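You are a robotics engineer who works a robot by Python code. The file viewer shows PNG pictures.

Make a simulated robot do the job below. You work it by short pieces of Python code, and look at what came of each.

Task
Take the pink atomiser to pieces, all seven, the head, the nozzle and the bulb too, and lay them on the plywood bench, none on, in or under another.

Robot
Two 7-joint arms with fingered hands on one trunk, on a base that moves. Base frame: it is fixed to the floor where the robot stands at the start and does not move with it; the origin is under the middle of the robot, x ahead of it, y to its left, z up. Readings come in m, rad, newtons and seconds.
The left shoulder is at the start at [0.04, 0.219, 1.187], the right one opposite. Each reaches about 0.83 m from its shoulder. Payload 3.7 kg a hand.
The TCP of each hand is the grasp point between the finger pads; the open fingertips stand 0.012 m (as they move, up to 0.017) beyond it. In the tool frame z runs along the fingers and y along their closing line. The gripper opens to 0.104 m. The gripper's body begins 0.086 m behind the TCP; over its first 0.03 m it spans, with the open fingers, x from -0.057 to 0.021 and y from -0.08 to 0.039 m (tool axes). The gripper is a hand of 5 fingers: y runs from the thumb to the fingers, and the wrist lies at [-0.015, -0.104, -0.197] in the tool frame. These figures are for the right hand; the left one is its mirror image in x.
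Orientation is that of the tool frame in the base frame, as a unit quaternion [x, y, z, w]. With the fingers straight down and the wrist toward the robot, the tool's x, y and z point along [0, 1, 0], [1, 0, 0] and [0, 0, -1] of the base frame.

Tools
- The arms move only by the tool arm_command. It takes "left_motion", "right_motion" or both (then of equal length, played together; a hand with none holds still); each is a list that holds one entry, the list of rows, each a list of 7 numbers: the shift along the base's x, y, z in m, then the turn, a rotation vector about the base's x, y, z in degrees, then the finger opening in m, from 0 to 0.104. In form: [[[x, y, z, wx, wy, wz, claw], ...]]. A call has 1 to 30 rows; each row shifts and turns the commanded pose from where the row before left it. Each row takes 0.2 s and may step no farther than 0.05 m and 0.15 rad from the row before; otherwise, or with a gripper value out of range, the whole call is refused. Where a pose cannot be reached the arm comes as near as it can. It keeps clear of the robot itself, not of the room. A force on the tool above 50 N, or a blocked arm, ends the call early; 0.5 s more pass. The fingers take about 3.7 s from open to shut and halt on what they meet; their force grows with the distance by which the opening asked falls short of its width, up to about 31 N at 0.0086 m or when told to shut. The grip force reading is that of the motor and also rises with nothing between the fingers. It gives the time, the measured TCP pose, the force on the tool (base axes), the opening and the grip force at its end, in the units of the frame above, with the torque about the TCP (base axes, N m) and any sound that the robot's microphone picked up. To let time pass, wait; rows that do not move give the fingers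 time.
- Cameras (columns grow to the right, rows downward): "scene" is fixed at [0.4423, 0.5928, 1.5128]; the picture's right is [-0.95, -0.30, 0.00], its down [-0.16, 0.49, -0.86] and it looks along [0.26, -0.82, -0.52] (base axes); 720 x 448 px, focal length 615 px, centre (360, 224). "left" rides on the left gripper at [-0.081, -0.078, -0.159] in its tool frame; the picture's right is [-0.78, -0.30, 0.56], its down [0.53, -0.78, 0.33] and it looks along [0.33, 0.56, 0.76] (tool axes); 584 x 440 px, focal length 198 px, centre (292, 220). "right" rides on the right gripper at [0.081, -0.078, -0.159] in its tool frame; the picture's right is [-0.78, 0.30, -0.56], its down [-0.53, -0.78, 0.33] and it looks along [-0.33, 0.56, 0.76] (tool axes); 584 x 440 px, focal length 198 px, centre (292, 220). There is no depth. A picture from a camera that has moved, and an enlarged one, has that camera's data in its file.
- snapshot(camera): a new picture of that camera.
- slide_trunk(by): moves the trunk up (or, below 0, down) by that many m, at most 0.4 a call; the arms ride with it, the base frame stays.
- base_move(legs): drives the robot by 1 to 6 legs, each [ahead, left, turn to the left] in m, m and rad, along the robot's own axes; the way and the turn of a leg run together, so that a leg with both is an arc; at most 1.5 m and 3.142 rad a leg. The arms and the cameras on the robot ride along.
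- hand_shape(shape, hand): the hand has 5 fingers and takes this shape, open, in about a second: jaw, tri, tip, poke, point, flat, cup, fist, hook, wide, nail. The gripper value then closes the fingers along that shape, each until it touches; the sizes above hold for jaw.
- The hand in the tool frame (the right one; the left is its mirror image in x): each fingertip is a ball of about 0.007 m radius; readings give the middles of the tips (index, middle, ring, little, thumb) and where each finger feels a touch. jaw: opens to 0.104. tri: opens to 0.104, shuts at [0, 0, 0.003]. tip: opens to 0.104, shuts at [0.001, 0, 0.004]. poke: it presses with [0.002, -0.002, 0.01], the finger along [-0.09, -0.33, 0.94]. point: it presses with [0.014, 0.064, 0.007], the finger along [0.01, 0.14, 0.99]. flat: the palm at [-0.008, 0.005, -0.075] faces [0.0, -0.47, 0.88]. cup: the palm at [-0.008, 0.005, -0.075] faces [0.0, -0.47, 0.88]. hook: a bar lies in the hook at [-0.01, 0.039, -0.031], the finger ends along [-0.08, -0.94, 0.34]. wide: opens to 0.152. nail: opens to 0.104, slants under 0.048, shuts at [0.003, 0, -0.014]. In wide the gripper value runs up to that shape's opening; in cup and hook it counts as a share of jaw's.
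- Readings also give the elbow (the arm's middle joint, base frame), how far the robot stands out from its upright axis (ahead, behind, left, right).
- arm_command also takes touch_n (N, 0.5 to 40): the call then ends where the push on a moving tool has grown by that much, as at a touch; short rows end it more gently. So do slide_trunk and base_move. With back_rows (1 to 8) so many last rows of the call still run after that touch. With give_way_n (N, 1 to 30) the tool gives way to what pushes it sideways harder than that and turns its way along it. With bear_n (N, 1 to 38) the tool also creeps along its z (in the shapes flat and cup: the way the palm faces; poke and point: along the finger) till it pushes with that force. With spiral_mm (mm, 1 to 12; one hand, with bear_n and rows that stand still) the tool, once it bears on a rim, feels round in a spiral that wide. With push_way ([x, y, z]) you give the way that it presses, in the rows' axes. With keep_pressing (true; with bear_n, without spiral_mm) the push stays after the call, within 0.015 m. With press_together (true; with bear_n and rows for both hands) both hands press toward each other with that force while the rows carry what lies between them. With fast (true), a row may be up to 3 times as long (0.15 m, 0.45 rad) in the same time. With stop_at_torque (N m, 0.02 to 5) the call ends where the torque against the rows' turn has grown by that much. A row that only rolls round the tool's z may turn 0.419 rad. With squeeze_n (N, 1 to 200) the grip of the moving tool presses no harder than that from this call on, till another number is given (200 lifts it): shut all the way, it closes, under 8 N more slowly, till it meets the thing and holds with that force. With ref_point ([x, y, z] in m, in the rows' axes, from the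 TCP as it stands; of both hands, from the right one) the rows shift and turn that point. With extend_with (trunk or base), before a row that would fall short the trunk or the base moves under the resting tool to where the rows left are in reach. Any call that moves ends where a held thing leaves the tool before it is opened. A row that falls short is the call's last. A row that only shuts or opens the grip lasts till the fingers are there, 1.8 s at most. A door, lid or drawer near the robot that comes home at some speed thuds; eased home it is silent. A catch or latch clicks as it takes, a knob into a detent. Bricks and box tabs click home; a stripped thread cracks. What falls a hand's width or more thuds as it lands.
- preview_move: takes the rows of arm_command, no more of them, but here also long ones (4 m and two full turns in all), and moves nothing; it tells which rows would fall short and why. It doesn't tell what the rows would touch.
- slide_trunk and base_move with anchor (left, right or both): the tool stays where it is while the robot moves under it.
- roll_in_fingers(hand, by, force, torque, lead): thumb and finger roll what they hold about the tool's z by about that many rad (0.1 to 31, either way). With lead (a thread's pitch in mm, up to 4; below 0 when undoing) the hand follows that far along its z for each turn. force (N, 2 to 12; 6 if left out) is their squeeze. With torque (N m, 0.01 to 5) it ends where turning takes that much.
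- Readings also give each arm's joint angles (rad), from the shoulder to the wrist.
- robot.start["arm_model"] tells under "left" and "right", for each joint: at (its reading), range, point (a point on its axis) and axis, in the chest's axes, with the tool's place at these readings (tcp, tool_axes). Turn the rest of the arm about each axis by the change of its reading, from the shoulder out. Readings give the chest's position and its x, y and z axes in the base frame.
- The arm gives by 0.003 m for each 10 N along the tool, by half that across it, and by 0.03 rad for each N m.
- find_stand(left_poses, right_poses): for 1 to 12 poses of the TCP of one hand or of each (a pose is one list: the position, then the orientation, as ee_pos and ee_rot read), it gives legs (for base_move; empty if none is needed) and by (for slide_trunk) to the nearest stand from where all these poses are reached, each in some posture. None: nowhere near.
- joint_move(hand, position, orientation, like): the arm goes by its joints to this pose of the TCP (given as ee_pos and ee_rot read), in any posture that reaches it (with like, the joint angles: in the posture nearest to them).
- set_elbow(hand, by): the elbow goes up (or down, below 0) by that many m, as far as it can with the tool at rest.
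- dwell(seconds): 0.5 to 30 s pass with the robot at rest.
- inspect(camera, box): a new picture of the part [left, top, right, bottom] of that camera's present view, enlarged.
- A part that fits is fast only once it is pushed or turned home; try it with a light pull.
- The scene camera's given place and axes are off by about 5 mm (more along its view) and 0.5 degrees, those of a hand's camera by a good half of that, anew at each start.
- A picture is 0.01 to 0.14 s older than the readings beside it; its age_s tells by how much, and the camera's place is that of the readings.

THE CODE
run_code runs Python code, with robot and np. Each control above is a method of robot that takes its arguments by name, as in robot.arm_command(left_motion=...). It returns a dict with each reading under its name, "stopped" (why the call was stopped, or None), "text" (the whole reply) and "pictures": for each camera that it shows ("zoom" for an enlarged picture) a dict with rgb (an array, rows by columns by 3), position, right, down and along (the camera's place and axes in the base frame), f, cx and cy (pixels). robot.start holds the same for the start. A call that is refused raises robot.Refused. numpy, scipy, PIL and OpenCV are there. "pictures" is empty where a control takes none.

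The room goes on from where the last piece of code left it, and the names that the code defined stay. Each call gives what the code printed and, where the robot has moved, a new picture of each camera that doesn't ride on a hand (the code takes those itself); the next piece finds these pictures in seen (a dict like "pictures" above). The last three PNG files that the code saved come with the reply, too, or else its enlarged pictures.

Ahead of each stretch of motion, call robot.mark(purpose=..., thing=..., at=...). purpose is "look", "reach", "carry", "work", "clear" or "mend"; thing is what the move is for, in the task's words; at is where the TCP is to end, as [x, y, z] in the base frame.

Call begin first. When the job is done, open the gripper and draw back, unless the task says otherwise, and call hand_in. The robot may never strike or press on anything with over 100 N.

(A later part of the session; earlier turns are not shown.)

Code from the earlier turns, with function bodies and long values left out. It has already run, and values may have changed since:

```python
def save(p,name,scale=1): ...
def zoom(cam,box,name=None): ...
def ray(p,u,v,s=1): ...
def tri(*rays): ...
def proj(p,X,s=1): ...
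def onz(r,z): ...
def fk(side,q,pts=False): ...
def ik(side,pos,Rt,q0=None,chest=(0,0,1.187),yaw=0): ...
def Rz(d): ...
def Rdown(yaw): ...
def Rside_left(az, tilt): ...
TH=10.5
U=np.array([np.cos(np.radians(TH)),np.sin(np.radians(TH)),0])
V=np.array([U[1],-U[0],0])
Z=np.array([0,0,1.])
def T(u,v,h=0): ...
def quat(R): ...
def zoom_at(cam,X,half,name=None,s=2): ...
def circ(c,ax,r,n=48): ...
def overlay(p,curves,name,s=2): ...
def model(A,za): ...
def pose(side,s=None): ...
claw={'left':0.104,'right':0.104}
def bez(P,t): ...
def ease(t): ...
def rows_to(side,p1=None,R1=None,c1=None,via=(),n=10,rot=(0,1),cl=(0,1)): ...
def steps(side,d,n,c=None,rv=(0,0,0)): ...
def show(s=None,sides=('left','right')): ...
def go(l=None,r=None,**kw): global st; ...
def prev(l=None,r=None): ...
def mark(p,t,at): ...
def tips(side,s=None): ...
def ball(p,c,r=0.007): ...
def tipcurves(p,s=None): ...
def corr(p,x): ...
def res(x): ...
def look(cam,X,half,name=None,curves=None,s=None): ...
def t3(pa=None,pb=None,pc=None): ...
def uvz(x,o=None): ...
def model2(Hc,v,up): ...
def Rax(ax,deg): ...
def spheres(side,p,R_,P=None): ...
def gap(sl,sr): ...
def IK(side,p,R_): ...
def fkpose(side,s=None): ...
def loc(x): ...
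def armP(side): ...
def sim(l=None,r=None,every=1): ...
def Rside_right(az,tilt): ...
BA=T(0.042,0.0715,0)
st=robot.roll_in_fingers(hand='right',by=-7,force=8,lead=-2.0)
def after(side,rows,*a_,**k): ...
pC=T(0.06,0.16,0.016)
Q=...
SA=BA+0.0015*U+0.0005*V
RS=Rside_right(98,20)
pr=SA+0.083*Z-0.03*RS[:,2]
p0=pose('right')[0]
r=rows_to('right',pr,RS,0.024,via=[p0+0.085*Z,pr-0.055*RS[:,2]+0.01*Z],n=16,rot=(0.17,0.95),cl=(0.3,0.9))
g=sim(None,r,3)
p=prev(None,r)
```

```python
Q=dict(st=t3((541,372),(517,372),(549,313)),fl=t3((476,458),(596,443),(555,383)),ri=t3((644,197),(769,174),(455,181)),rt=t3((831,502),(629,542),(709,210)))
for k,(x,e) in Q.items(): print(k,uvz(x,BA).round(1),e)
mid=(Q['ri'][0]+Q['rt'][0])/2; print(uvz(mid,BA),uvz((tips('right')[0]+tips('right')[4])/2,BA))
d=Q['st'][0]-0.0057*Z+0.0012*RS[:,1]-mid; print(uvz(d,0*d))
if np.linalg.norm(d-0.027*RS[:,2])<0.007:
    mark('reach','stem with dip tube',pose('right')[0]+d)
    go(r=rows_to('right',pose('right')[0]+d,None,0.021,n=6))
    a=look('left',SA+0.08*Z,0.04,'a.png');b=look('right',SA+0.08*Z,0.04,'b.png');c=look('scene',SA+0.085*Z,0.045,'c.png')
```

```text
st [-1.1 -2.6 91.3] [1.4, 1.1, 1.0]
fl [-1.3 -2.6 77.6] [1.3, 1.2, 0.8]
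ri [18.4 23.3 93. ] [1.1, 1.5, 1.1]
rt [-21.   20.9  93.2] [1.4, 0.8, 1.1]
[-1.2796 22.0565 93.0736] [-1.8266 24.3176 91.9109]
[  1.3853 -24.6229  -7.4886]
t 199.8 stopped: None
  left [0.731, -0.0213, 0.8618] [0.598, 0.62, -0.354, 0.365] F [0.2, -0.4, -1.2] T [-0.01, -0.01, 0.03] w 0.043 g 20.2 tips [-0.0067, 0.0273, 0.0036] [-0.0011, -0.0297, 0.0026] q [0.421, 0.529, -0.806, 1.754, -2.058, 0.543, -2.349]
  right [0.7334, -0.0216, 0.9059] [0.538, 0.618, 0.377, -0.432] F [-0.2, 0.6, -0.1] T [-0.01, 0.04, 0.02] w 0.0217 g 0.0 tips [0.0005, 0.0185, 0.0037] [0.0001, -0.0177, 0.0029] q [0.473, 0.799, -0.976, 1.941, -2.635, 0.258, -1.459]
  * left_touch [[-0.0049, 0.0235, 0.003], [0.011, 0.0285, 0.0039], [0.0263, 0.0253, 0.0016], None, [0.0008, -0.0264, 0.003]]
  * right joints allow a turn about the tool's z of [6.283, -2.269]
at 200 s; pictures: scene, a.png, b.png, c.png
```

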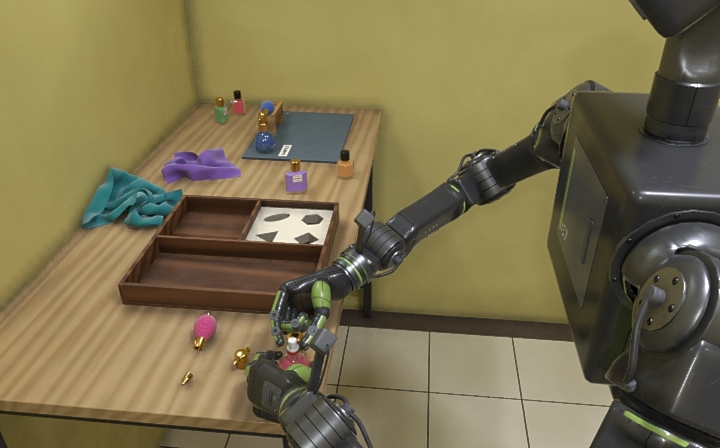

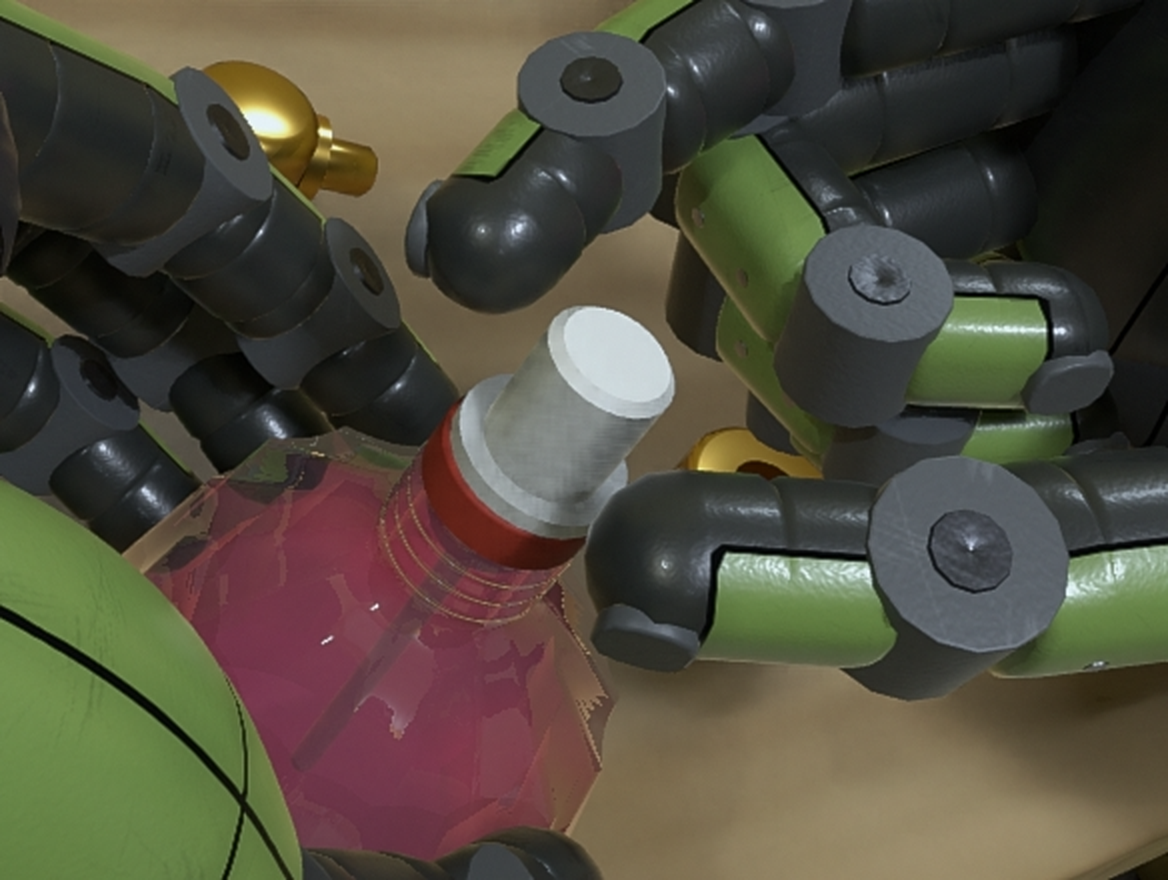

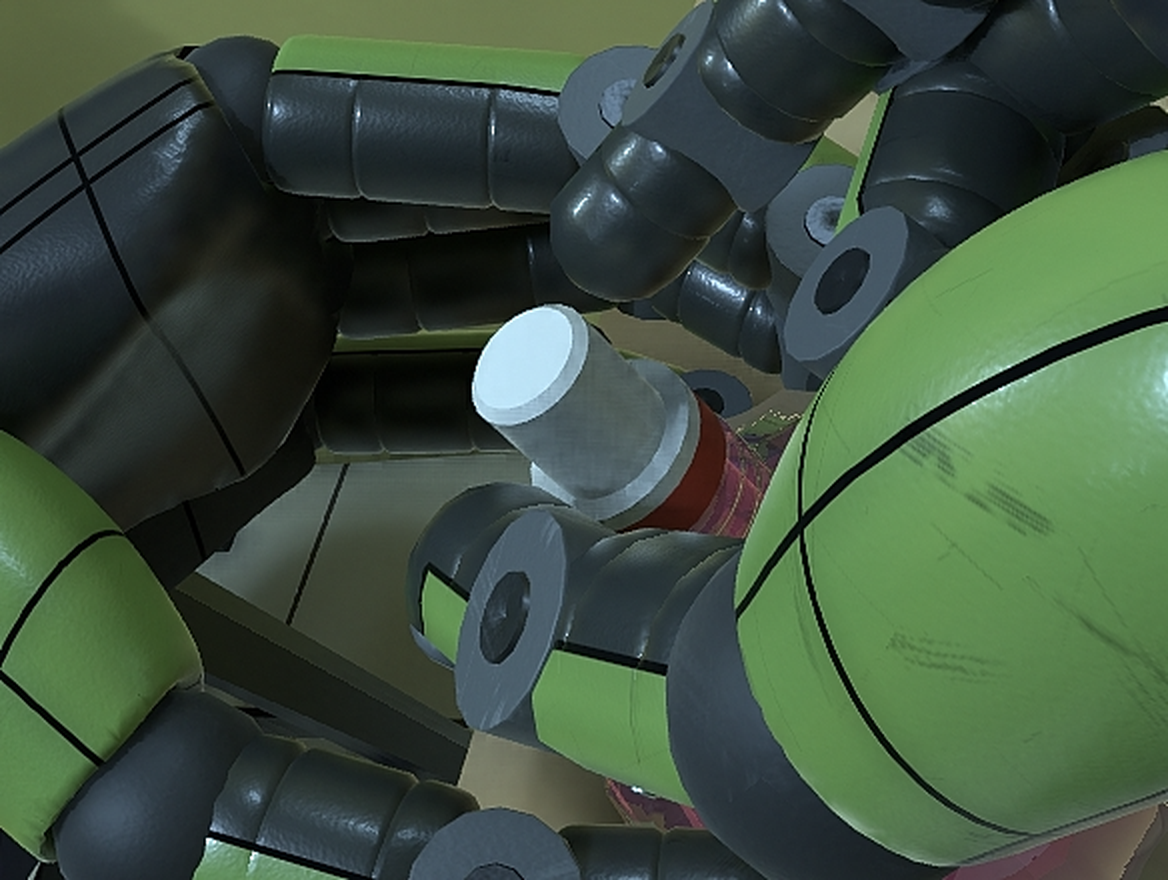

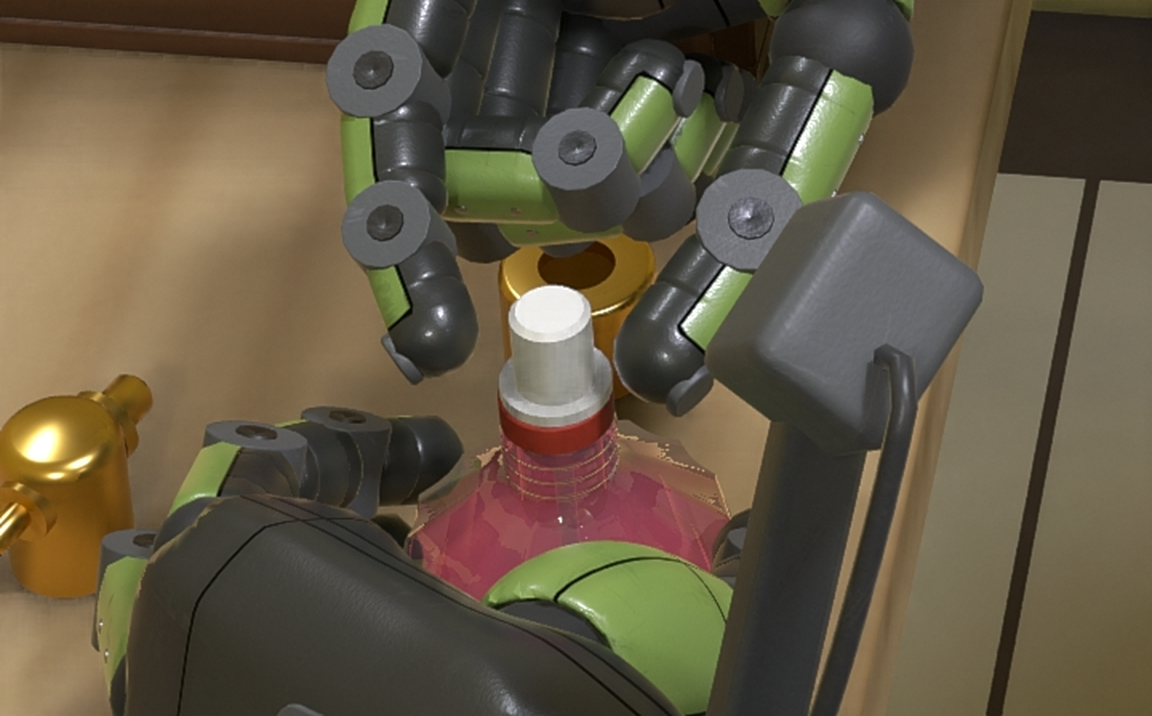

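```python
mark('reach','stem with dip tube',pose('right')[0])
go(r=steps('right',[0,0,0],2,0.0),squeeze_n=6)
if 0.004<st['right_gripper_width']<0.014 and np.linalg.norm(st['right_mean force'])<3:
    mark('work','stem with dip tube',pose('right')[0]+0.008*Z)
    go(r=steps('right',0.008*Z,5),touch_n=4)
a=look('left',SA+0.08*Z,0.04,'a.png');b=look('right',SA+0.08*Z,0.04,'b.png');c=look('scene',SA+0.085*Z,0.045,'c.png')
```

```text
t 201.3 stopped: None
  left [0.7309, -0.0212, 0.8619] [0.598, 0.62, -0.354, 0.365] F [-0.2, 0.9, -1.7] T [0.0, -0.02, 0.0] w 0.042 g 19.3 tips [-0.006, 0.0274, 0.0042] [-0.0004, -0.0308, 0.0028] q [0.421, 0.529, -0.806, 1.754, -2.058, 0.543, -2.347]
  right [0.733, -0.0213, 0.9059] [0.538, 0.618, 0.377, -0.432] F [0.7, 0.2, 0.3] T [0.04, -0.02, 0.04] w 0.0085 g 6.3 tips [0.0021, 0.011, 0.0041] [0.0006, -0.0118, 0.0037] q [0.471, 0.799, -0.976, 1.941, -2.637, 0.26, -1.457]
  * left_mean force [-0.01, -0.12, -1.26]
  * left_touch [[-0.004, 0.023, 0.0026], [0.0112, 0.0274, 0.0055], [0.0276, 0.0258, 0.0016], None, [0.001, -0.0248, 0.0033]]
  * right_mean force [-0.07, -0.26, -0.02]
  * right_touch [[0.0001, 0.006, 0.0031], None, None, None, [-0.0002, -0.0064, 0.002]]
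  * right joints allow a turn about the tool's z of [6.283, -2.269]
t 202.8 stopped: None
  left [0.731, -0.0212, 0.862] [0.598, 0.62, -0.354, 0.365] F [-0.4, -0.3, -0.5] T [0.0, -0.06, -0.01] w 0.042 g 20.5 tips [-0.006, 0.0274, 0.0042] [-0.0004, -0.0308, 0.0028] q [0.421, 0.529, -0.808, 1.752, -2.056, 0.539, -2.351]
  right [0.7326, -0.0203, 0.9162] [0.538, 0.618, 0.377, -0.432] F [0.6, 0.3, -0.9] T [-0.03, 0.02, -0.02] w 0.0072 g 6.0 tips [0.0019, 0.0113, 0.0047] [0.0006, -0.0118, 0.0037] q [0.429, 0.778, -0.897, 1.96, -2.517, 0.305, -1.599]
  * left_touch [[-0.0041, 0.0229, 0.003], [0.0107, 0.0279, 0.005], [0.0268, 0.026, 0.0017], None, [0.0014, -0.025, 0.0031]]
  * right_touch [[0.0014, 0.0063, 0.0037], None, None, None, [-0.0001, -0.006, 0.0032]]
  * right joints allow a turn about the tool's z of [5.934, -2.443]
at 203 s; pictures: scene, a.png, b.png, c.png
```

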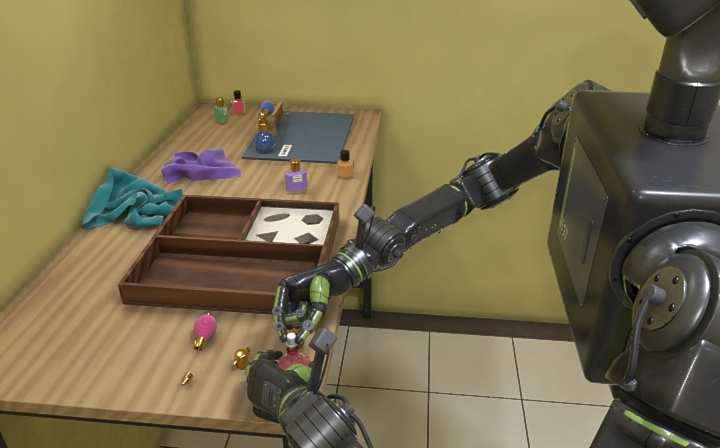

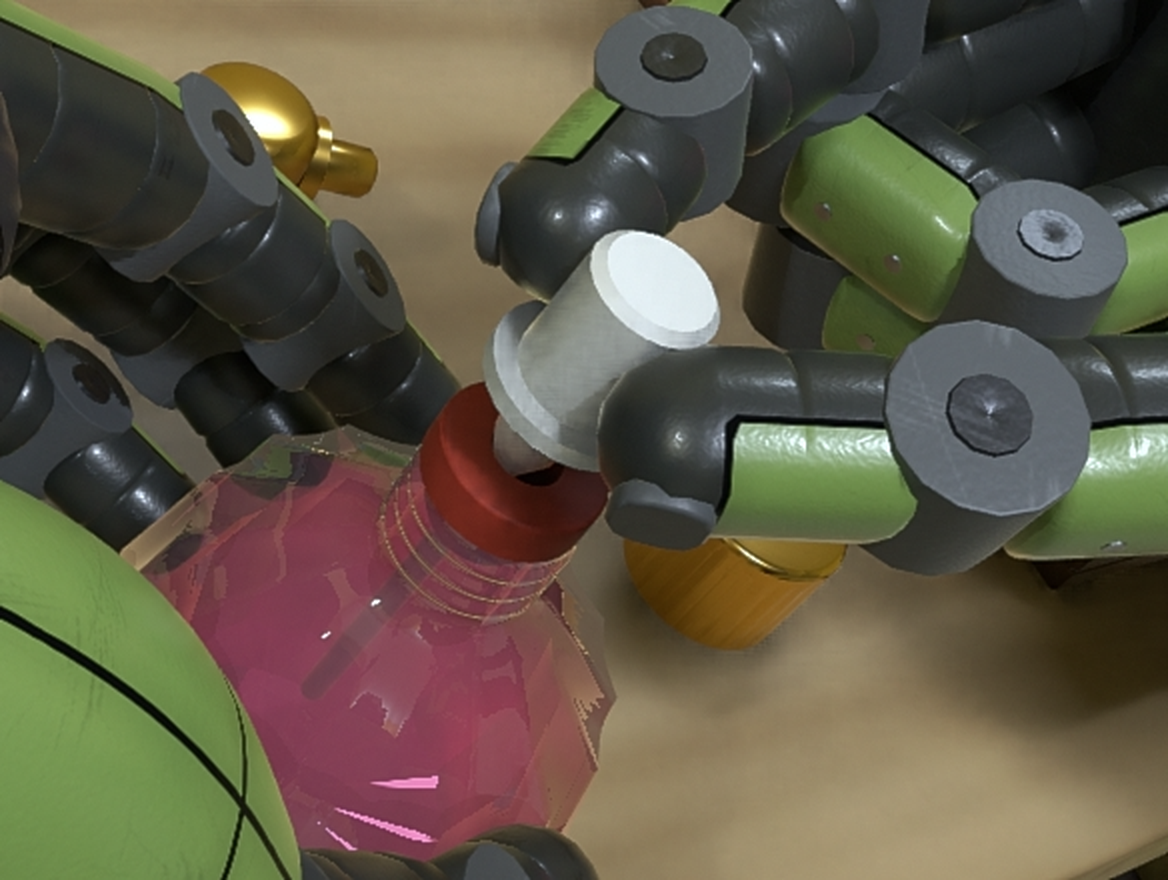

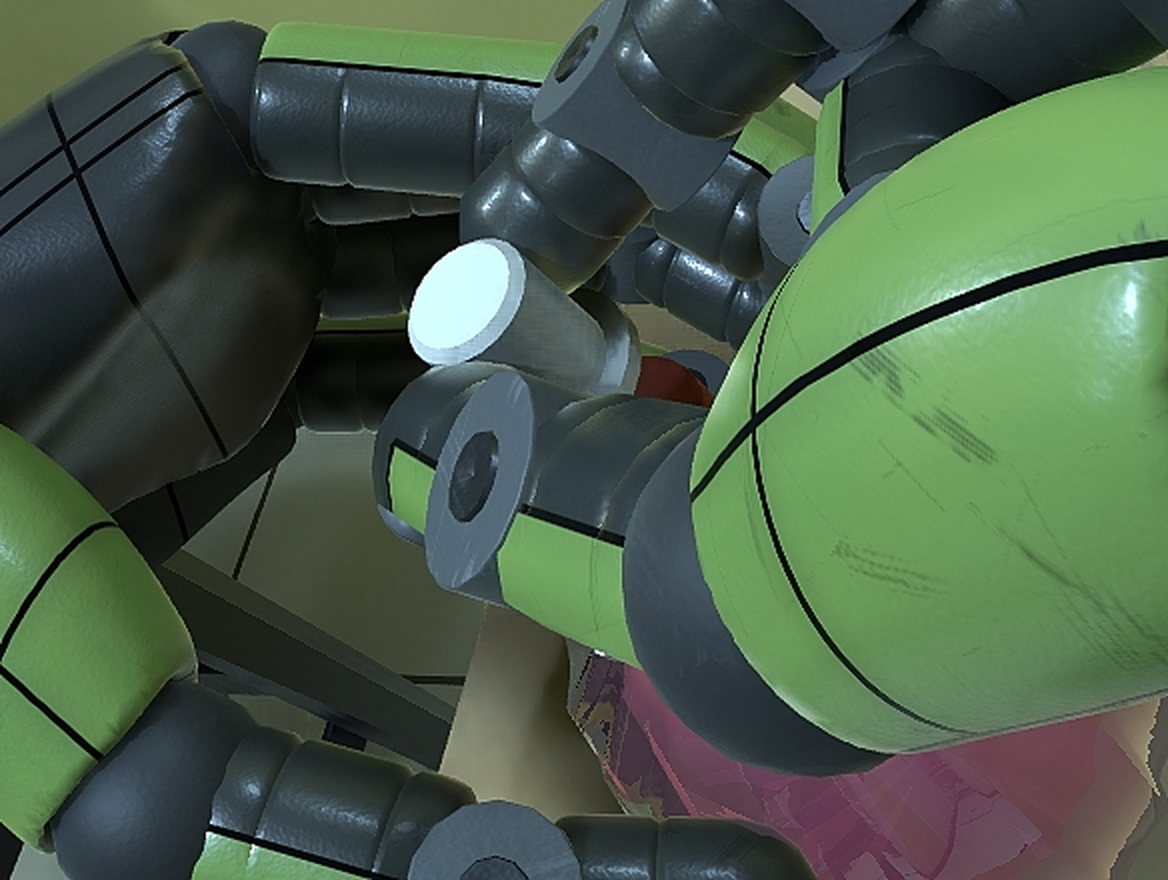

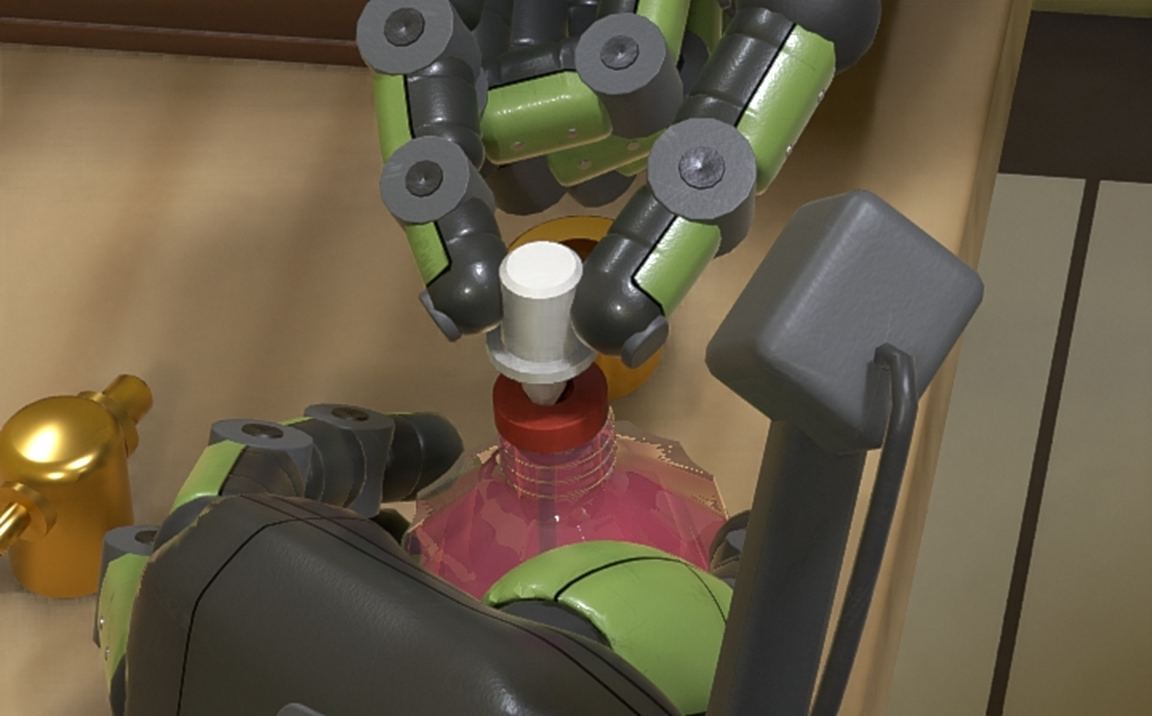

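```python
top,e=t3((657,286),(463,299),(541,268)); print(uvz(top,BA),e)
fl,e=t3((572,385),(563,368),(541,338)); print(uvz(fl,BA),e)
o,dd=ray(a,313,690,2)
for L_ in (0.076,0.077,0.078):
    bq=(o-top)@dd; t=-bq+np.sqrt(bq*bq-((o-top)@(o-top)-L_**2)); print(L_,uvz(o+t*dd,top), proj(c,o+t*dd,1.6))
n1=np.cross(ray(a,657,286,2)[1],ray(a,313,690,2)[1]); n2=np.cross(ray(c,541,268,1.6)[1],ray(c,548,540,1.6)[1]); ax=np.cross(n1,n2); ax/=ax[2]; print('axis now',ax@U,ax@V)
n1=np.cross(ray(a,613,359,2)[1],ray(a,303,762,2)[1]); n2=np.cross(ray(c,550,313,1.6)[1],ray(c,566,540,1.6)[1]); ax0=np.cross(n1,n2); ax0/=ax0[2]; print('axis before',ax0@U,ax0@V)
print('gasket',uvz(onz(ray(c,551,394,1.6),0.8935),BA),'was',uvz(onz(ray(c,556,397,1.6),0.8935),BA))
```

```text
[-0.0712 -2.5602 99.9472] [1.3, 0.6, 1.2]
[ 1.0576 -1.8932 85.3614] [1.3, 0.2, 1.3]
0.076 [  4.7419   1.3008 -75.8408] [536.79   636.9848]
0.077 [  5.1404   1.9296 -76.804 ] [535.4804 638.3771]
0.078 [  5.5365   2.5546 -77.7613] [534.1817 639.7577]
axis now -0.04258029360802319 -0.015647111050533825
axis before -0.0190379305669278 -0.05906275683234214
gasket [-0.0688  0.4611 73.5   ] was [-0.9594 -0.1025 73.5   ]
at 203 s; pictures: none, as the robot has not moved
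```

```python
mark('work','stem with dip tube',pose('right')[0]+0.03*Z)
go(r=steps('right',0.03*Z-0.002*U+0.0005*V,8))
a=look('left',SA+0.09*Z,0.045,'a.png');c=look('scene',SA+0.085*Z,0.045,'c.png')
```

```text
t 204.7 stopped: None
  left [0.731, -0.0213, 0.8619] [0.598, 0.62, -0.354, 0.365] F [-0.5, -0.1, -0.1] T [-0.01, -0.01, 0.02] w 0.042 g 20.4 tips [-0.006, 0.0274, 0.0042] [-0.0004, -0.0308, 0.0028] q [0.421, 0.529, -0.808, 1.752, -2.054, 0.539, -2.353]
  right [0.7315, -0.0205, 0.9438] [0.538, 0.618, 0.377, -0.432] F [-1.1, 0.3, 0.1] T [-0.03, 0.04, 0.0] w 0.0067 g 6.2 tips [0.001, 0.011, 0.0051] [0.0012, -0.0107, 0.0034] q [0.456, 0.794, -0.862, 2.03, -2.501, 0.384, -1.569]
  * left_touch [[-0.0029, 0.0225, 0.0023], [0.0101, 0.0282, 0.0051], [0.0265, 0.0263, 0.0009], None, [0.0007, -0.0248, 0.0031]]
  * right_touch [[0.0007, 0.0076, 0.004], None, None, None, [0.0005, -0.0057, 0.0024]]
  * right joints allow a turn about the tool's z of [6.283, -2.443]
at 205 s; pictures: scene, a.png, c.png
```

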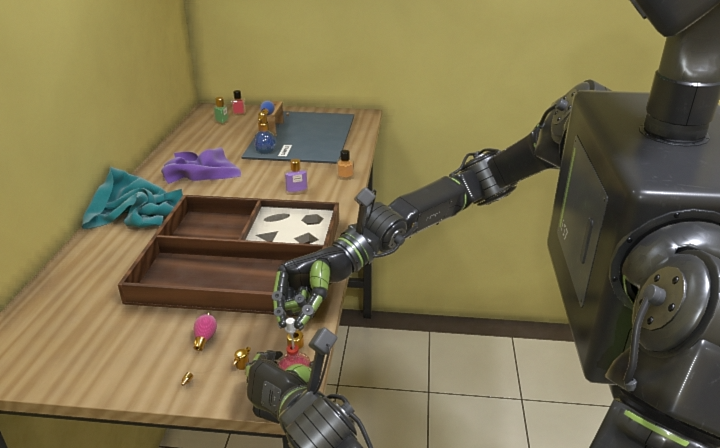

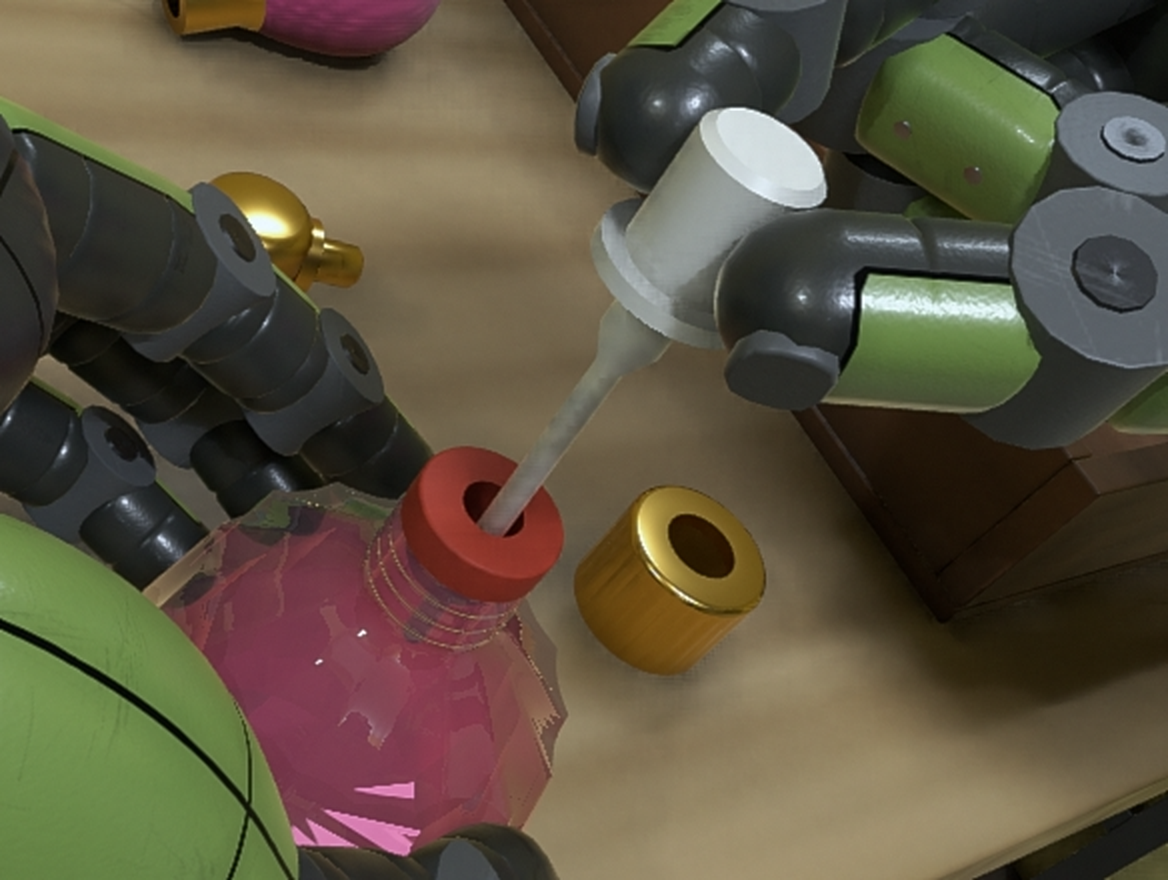

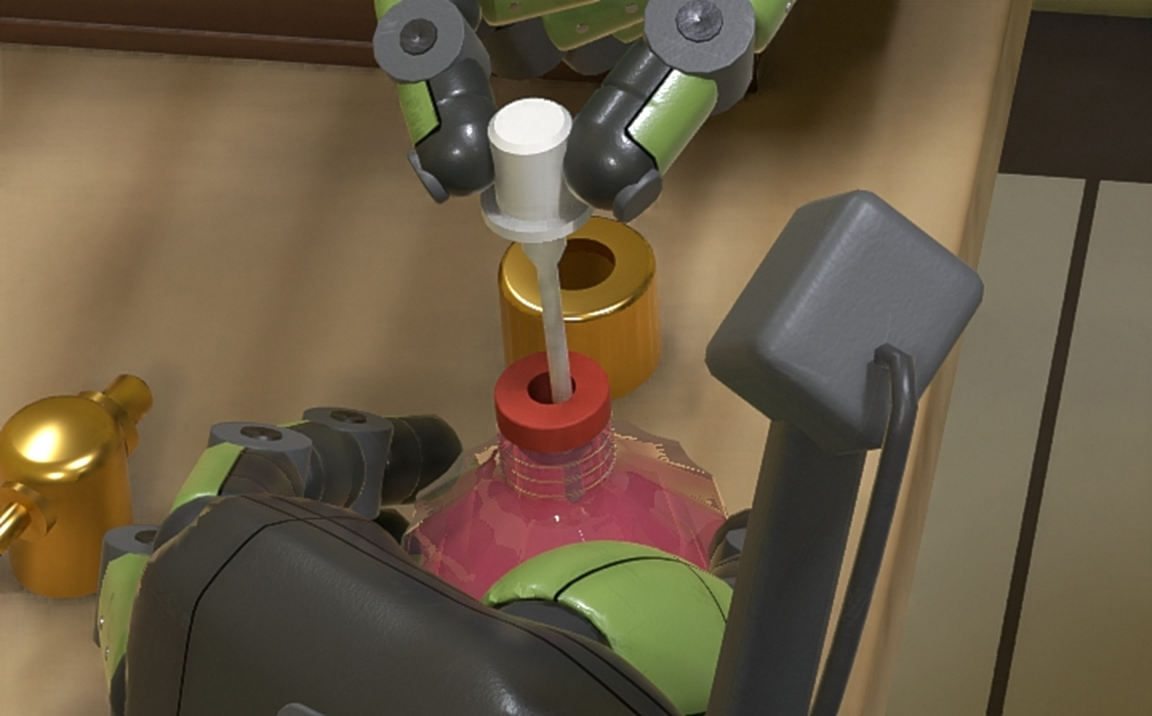

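```python
pS=T(0.275,0.105,0.0125); RS2=Rside_right(TH+90,97); p0=pose('right')[0]
print(IK('right',pS,RS2)[:2])
r=after('right',steps('right',0.034*Z+0.0014*U,8),pS+0.03*Z,RS2,0.0,via=[p0+0.075*Z,T(0.2,0.125,0.19),pS+0.08*Z],n=20,rot=(0.15,0.88))
g=sim(None,r,3); p=prev(None,r)
if g>0.02 and 'every row' in p['text']:
    mark('carry','stem with dip tube',pS); go(r=r)
    a=look('left',pS+0.025*V+0.02*Z,0.06,'a.png');b=look('right',SA+0.07*Z,0.04,'b.png');c=look('scene',T(0.16,0.11,0.04),0.1,'c.png')
```

```text
(array([ 1.1852, -0.0181, -1.2079,  0.6067, -2.601 ,  1.0075, -2.4097]), np.float64(0.0006316119967098098))
gaps [(0.1, (5, 5)), (0.105, (5, 5)), (0.111, (5, 5)), (0.119, (5, 5)), (0.135, (5, 5)), (0.159, (5, 5)), (0.179, (5, 5)), (0.165, (0, 0)), (0.124, (5, 0)), (0.109, (5, 0))]
every row is in reach
right fingertips at the last pose, as now bent (base frame): [[0.978, -0.007, 0.857], [0.965, -0.012, 0.921], [0.967, -0.026, 0.931], [0.968, -0.038, 0.937], [0.957, -0.011, 0.859]]
t 210.8 stopped: None
  left [0.7323, -0.0197, 0.8633] [0.598, 0.62, -0.354, 0.364] F [0.3, -1.7, -0.3] T [-0.03, 0.0, 0.02] w 0.0419 g 19.8 tips [-0.0054, 0.0273, 0.0037] [-0.0004, -0.0308, 0.0028] q [0.419, 0.529, -0.806, 1.758, -2.059, 0.539, -2.349]
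  right [0.9671, -0.0075, 0.8626] [0.638, 0.768, -0.04, 0.046] F [0.0, 0.4, -0.6] T [0.0, 0.01, -0.04] w 0.0055 g 6.3 tips [0.0017, 0.0099, 0.0032] [-0.0002, -0.0117, 0.003] q [1.299, 0.045, -1.429, 0.716, -2.396, 1.044, -2.323]
  * left_touch [[-0.0045, 0.023, 0.0029], [0.0114, 0.0278, 0.0054], [0.026, 0.0265, 0.0015], None, [0.0005, -0.025, 0.0033]]
  * right_touch [[0.0012, 0.0062, 0.0043], None, None, None, [0.0005, -0.0065, 0.0035]]
  * right joints allow a turn about the tool's z of [0.349, -0.349]
at 211 s; pictures: scene, a.png, b.png, c.png
```

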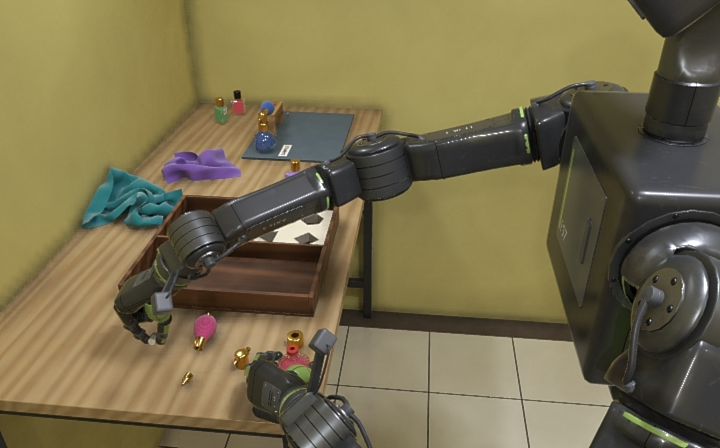

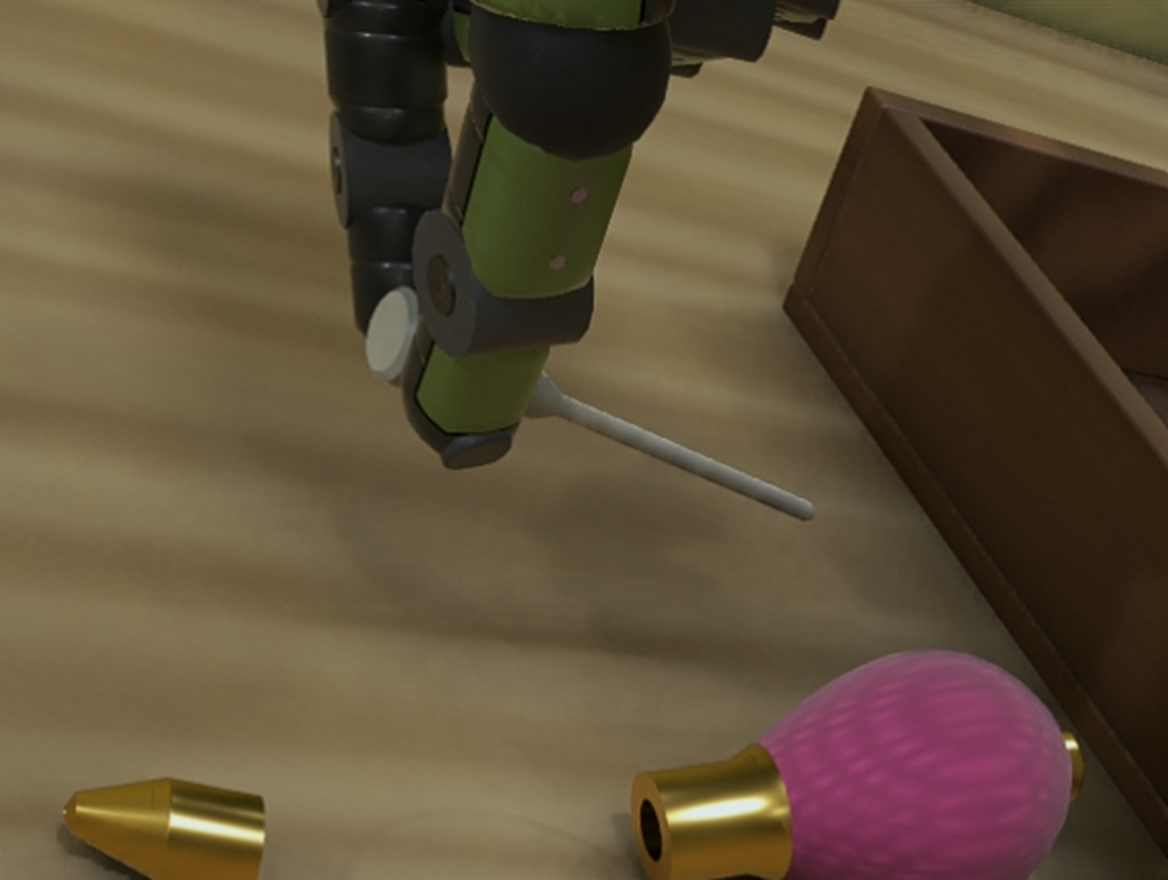

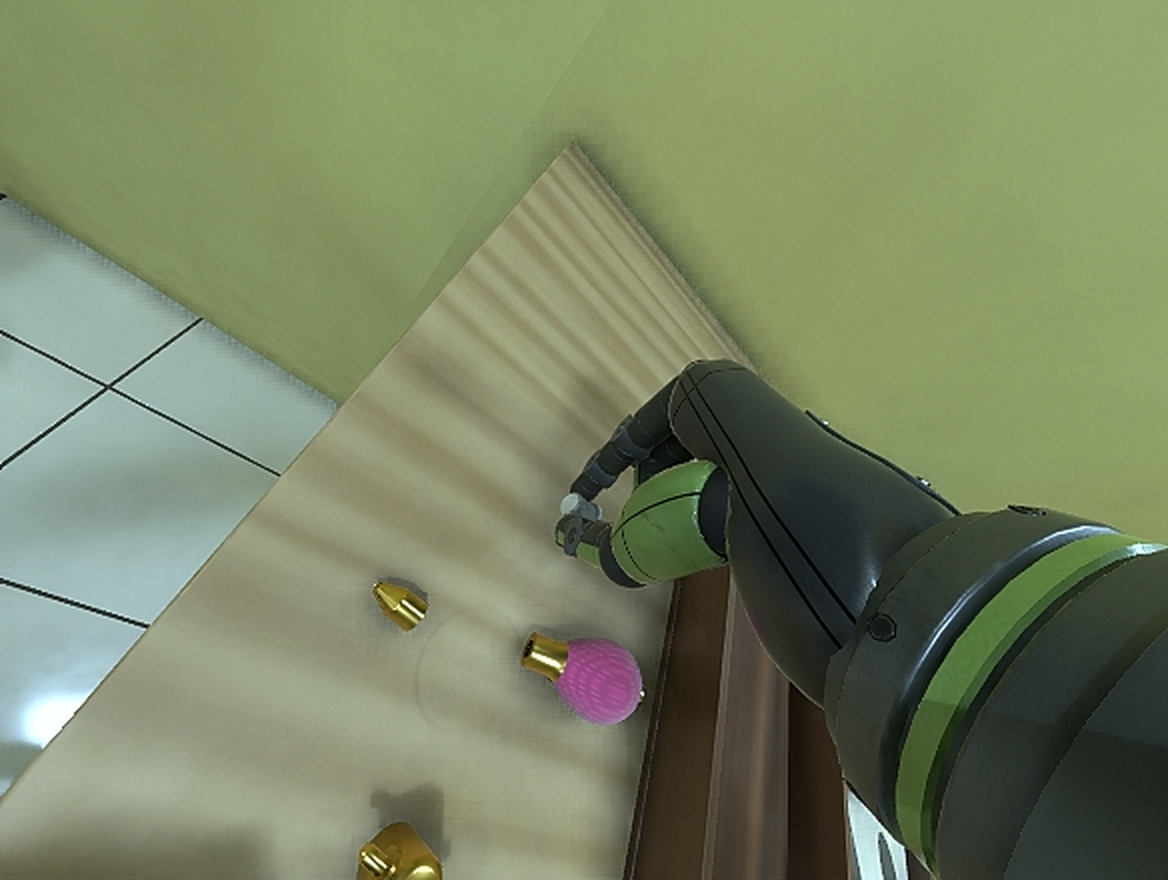

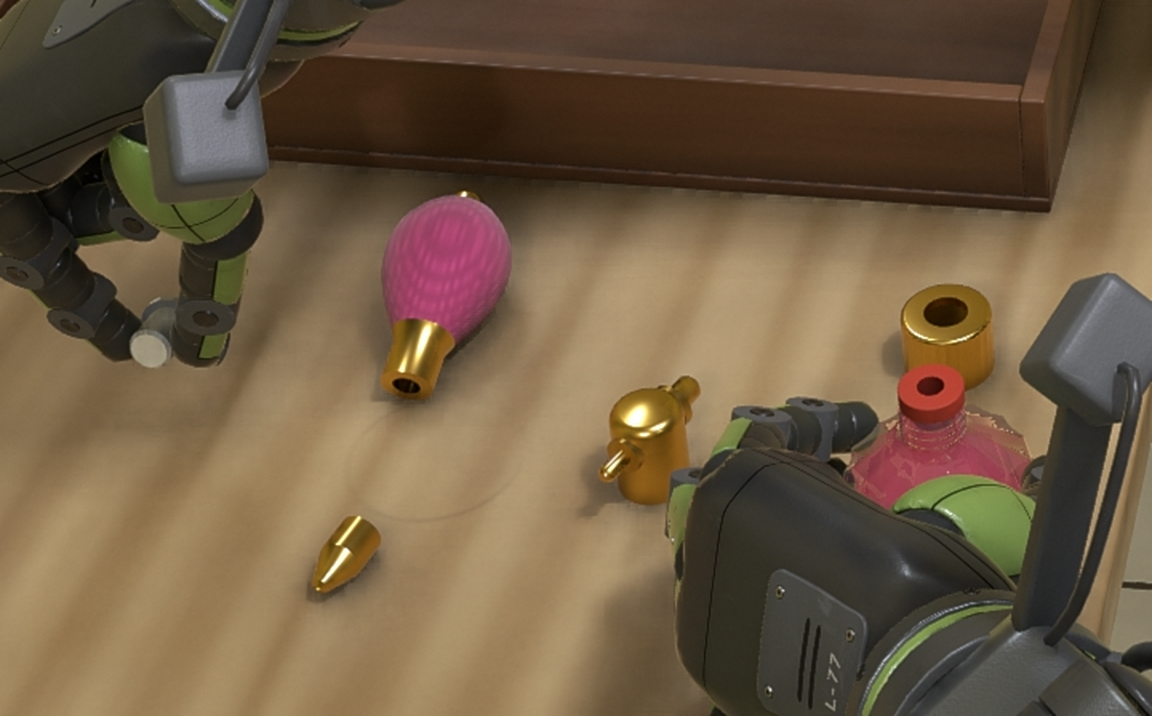

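```python
mark('carry','stem with dip tube',pS)
go(r=steps('right',-0.018*Z,4)+steps('right',-0.016*Z,9),touch_n=2.0,squeeze_n=4.5)
a=look('left',pS+0.025*V,0.06,'a.png');c=look('scene',pS,0.05,'c.png');b=look('right',pS,0.04,'b.png')
```

```text
t 213.8 stopped: stopped in row 13 (right hand): the force on the tool changed by as much as was asked; the commanded pose now lies on the row's line, as far along as the tool got
  left [0.7322, -0.0197, 0.8633] [0.598, 0.62, -0.354, 0.364] F [-0.6, -1.5, -1.0] T [0.02, 0.01, -0.01] w 0.0419 g 19.6 tips [-0.0054, 0.0273, 0.0037] [-0.0004, -0.0308, 0.0028] q [0.419, 0.529, -0.806, 1.756, -2.059, 0.541, -2.349]
  right [0.9686, -0.0074, 0.8335] [0.638, 0.768, -0.04, 0.046] F [0.0, 0.6, 1.7] T [-0.02, 0.0, 0.01] w 0.006 g 4.5 tips [0.0009, 0.011, 0.0033] [-0.0002, -0.0117, 0.003] q [1.26, 0.007, -1.447, 0.623, -2.405, 0.969, -2.33]
  * left_touch [[-0.0037, 0.0238, 0.003], [0.0121, 0.0275, 0.0051], [0.0263, 0.0259, 0.0011], None, [0.0013, -0.0249, 0.0038]]
  * right_touch [[0.0006, 0.0056, 0.0036], None, None, None, [-0.0002, -0.0049, 0.0034]]
  * right joints allow a turn about the tool's z of [0.349, -0.349]
  * stopped in row 13 (right hand) the force on the tool changed by as much as was asked; the commanded pose now lies on the row's line, as far along as the tool got
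at 214 s; pictures: scene, a.png, c.png, b.png
```

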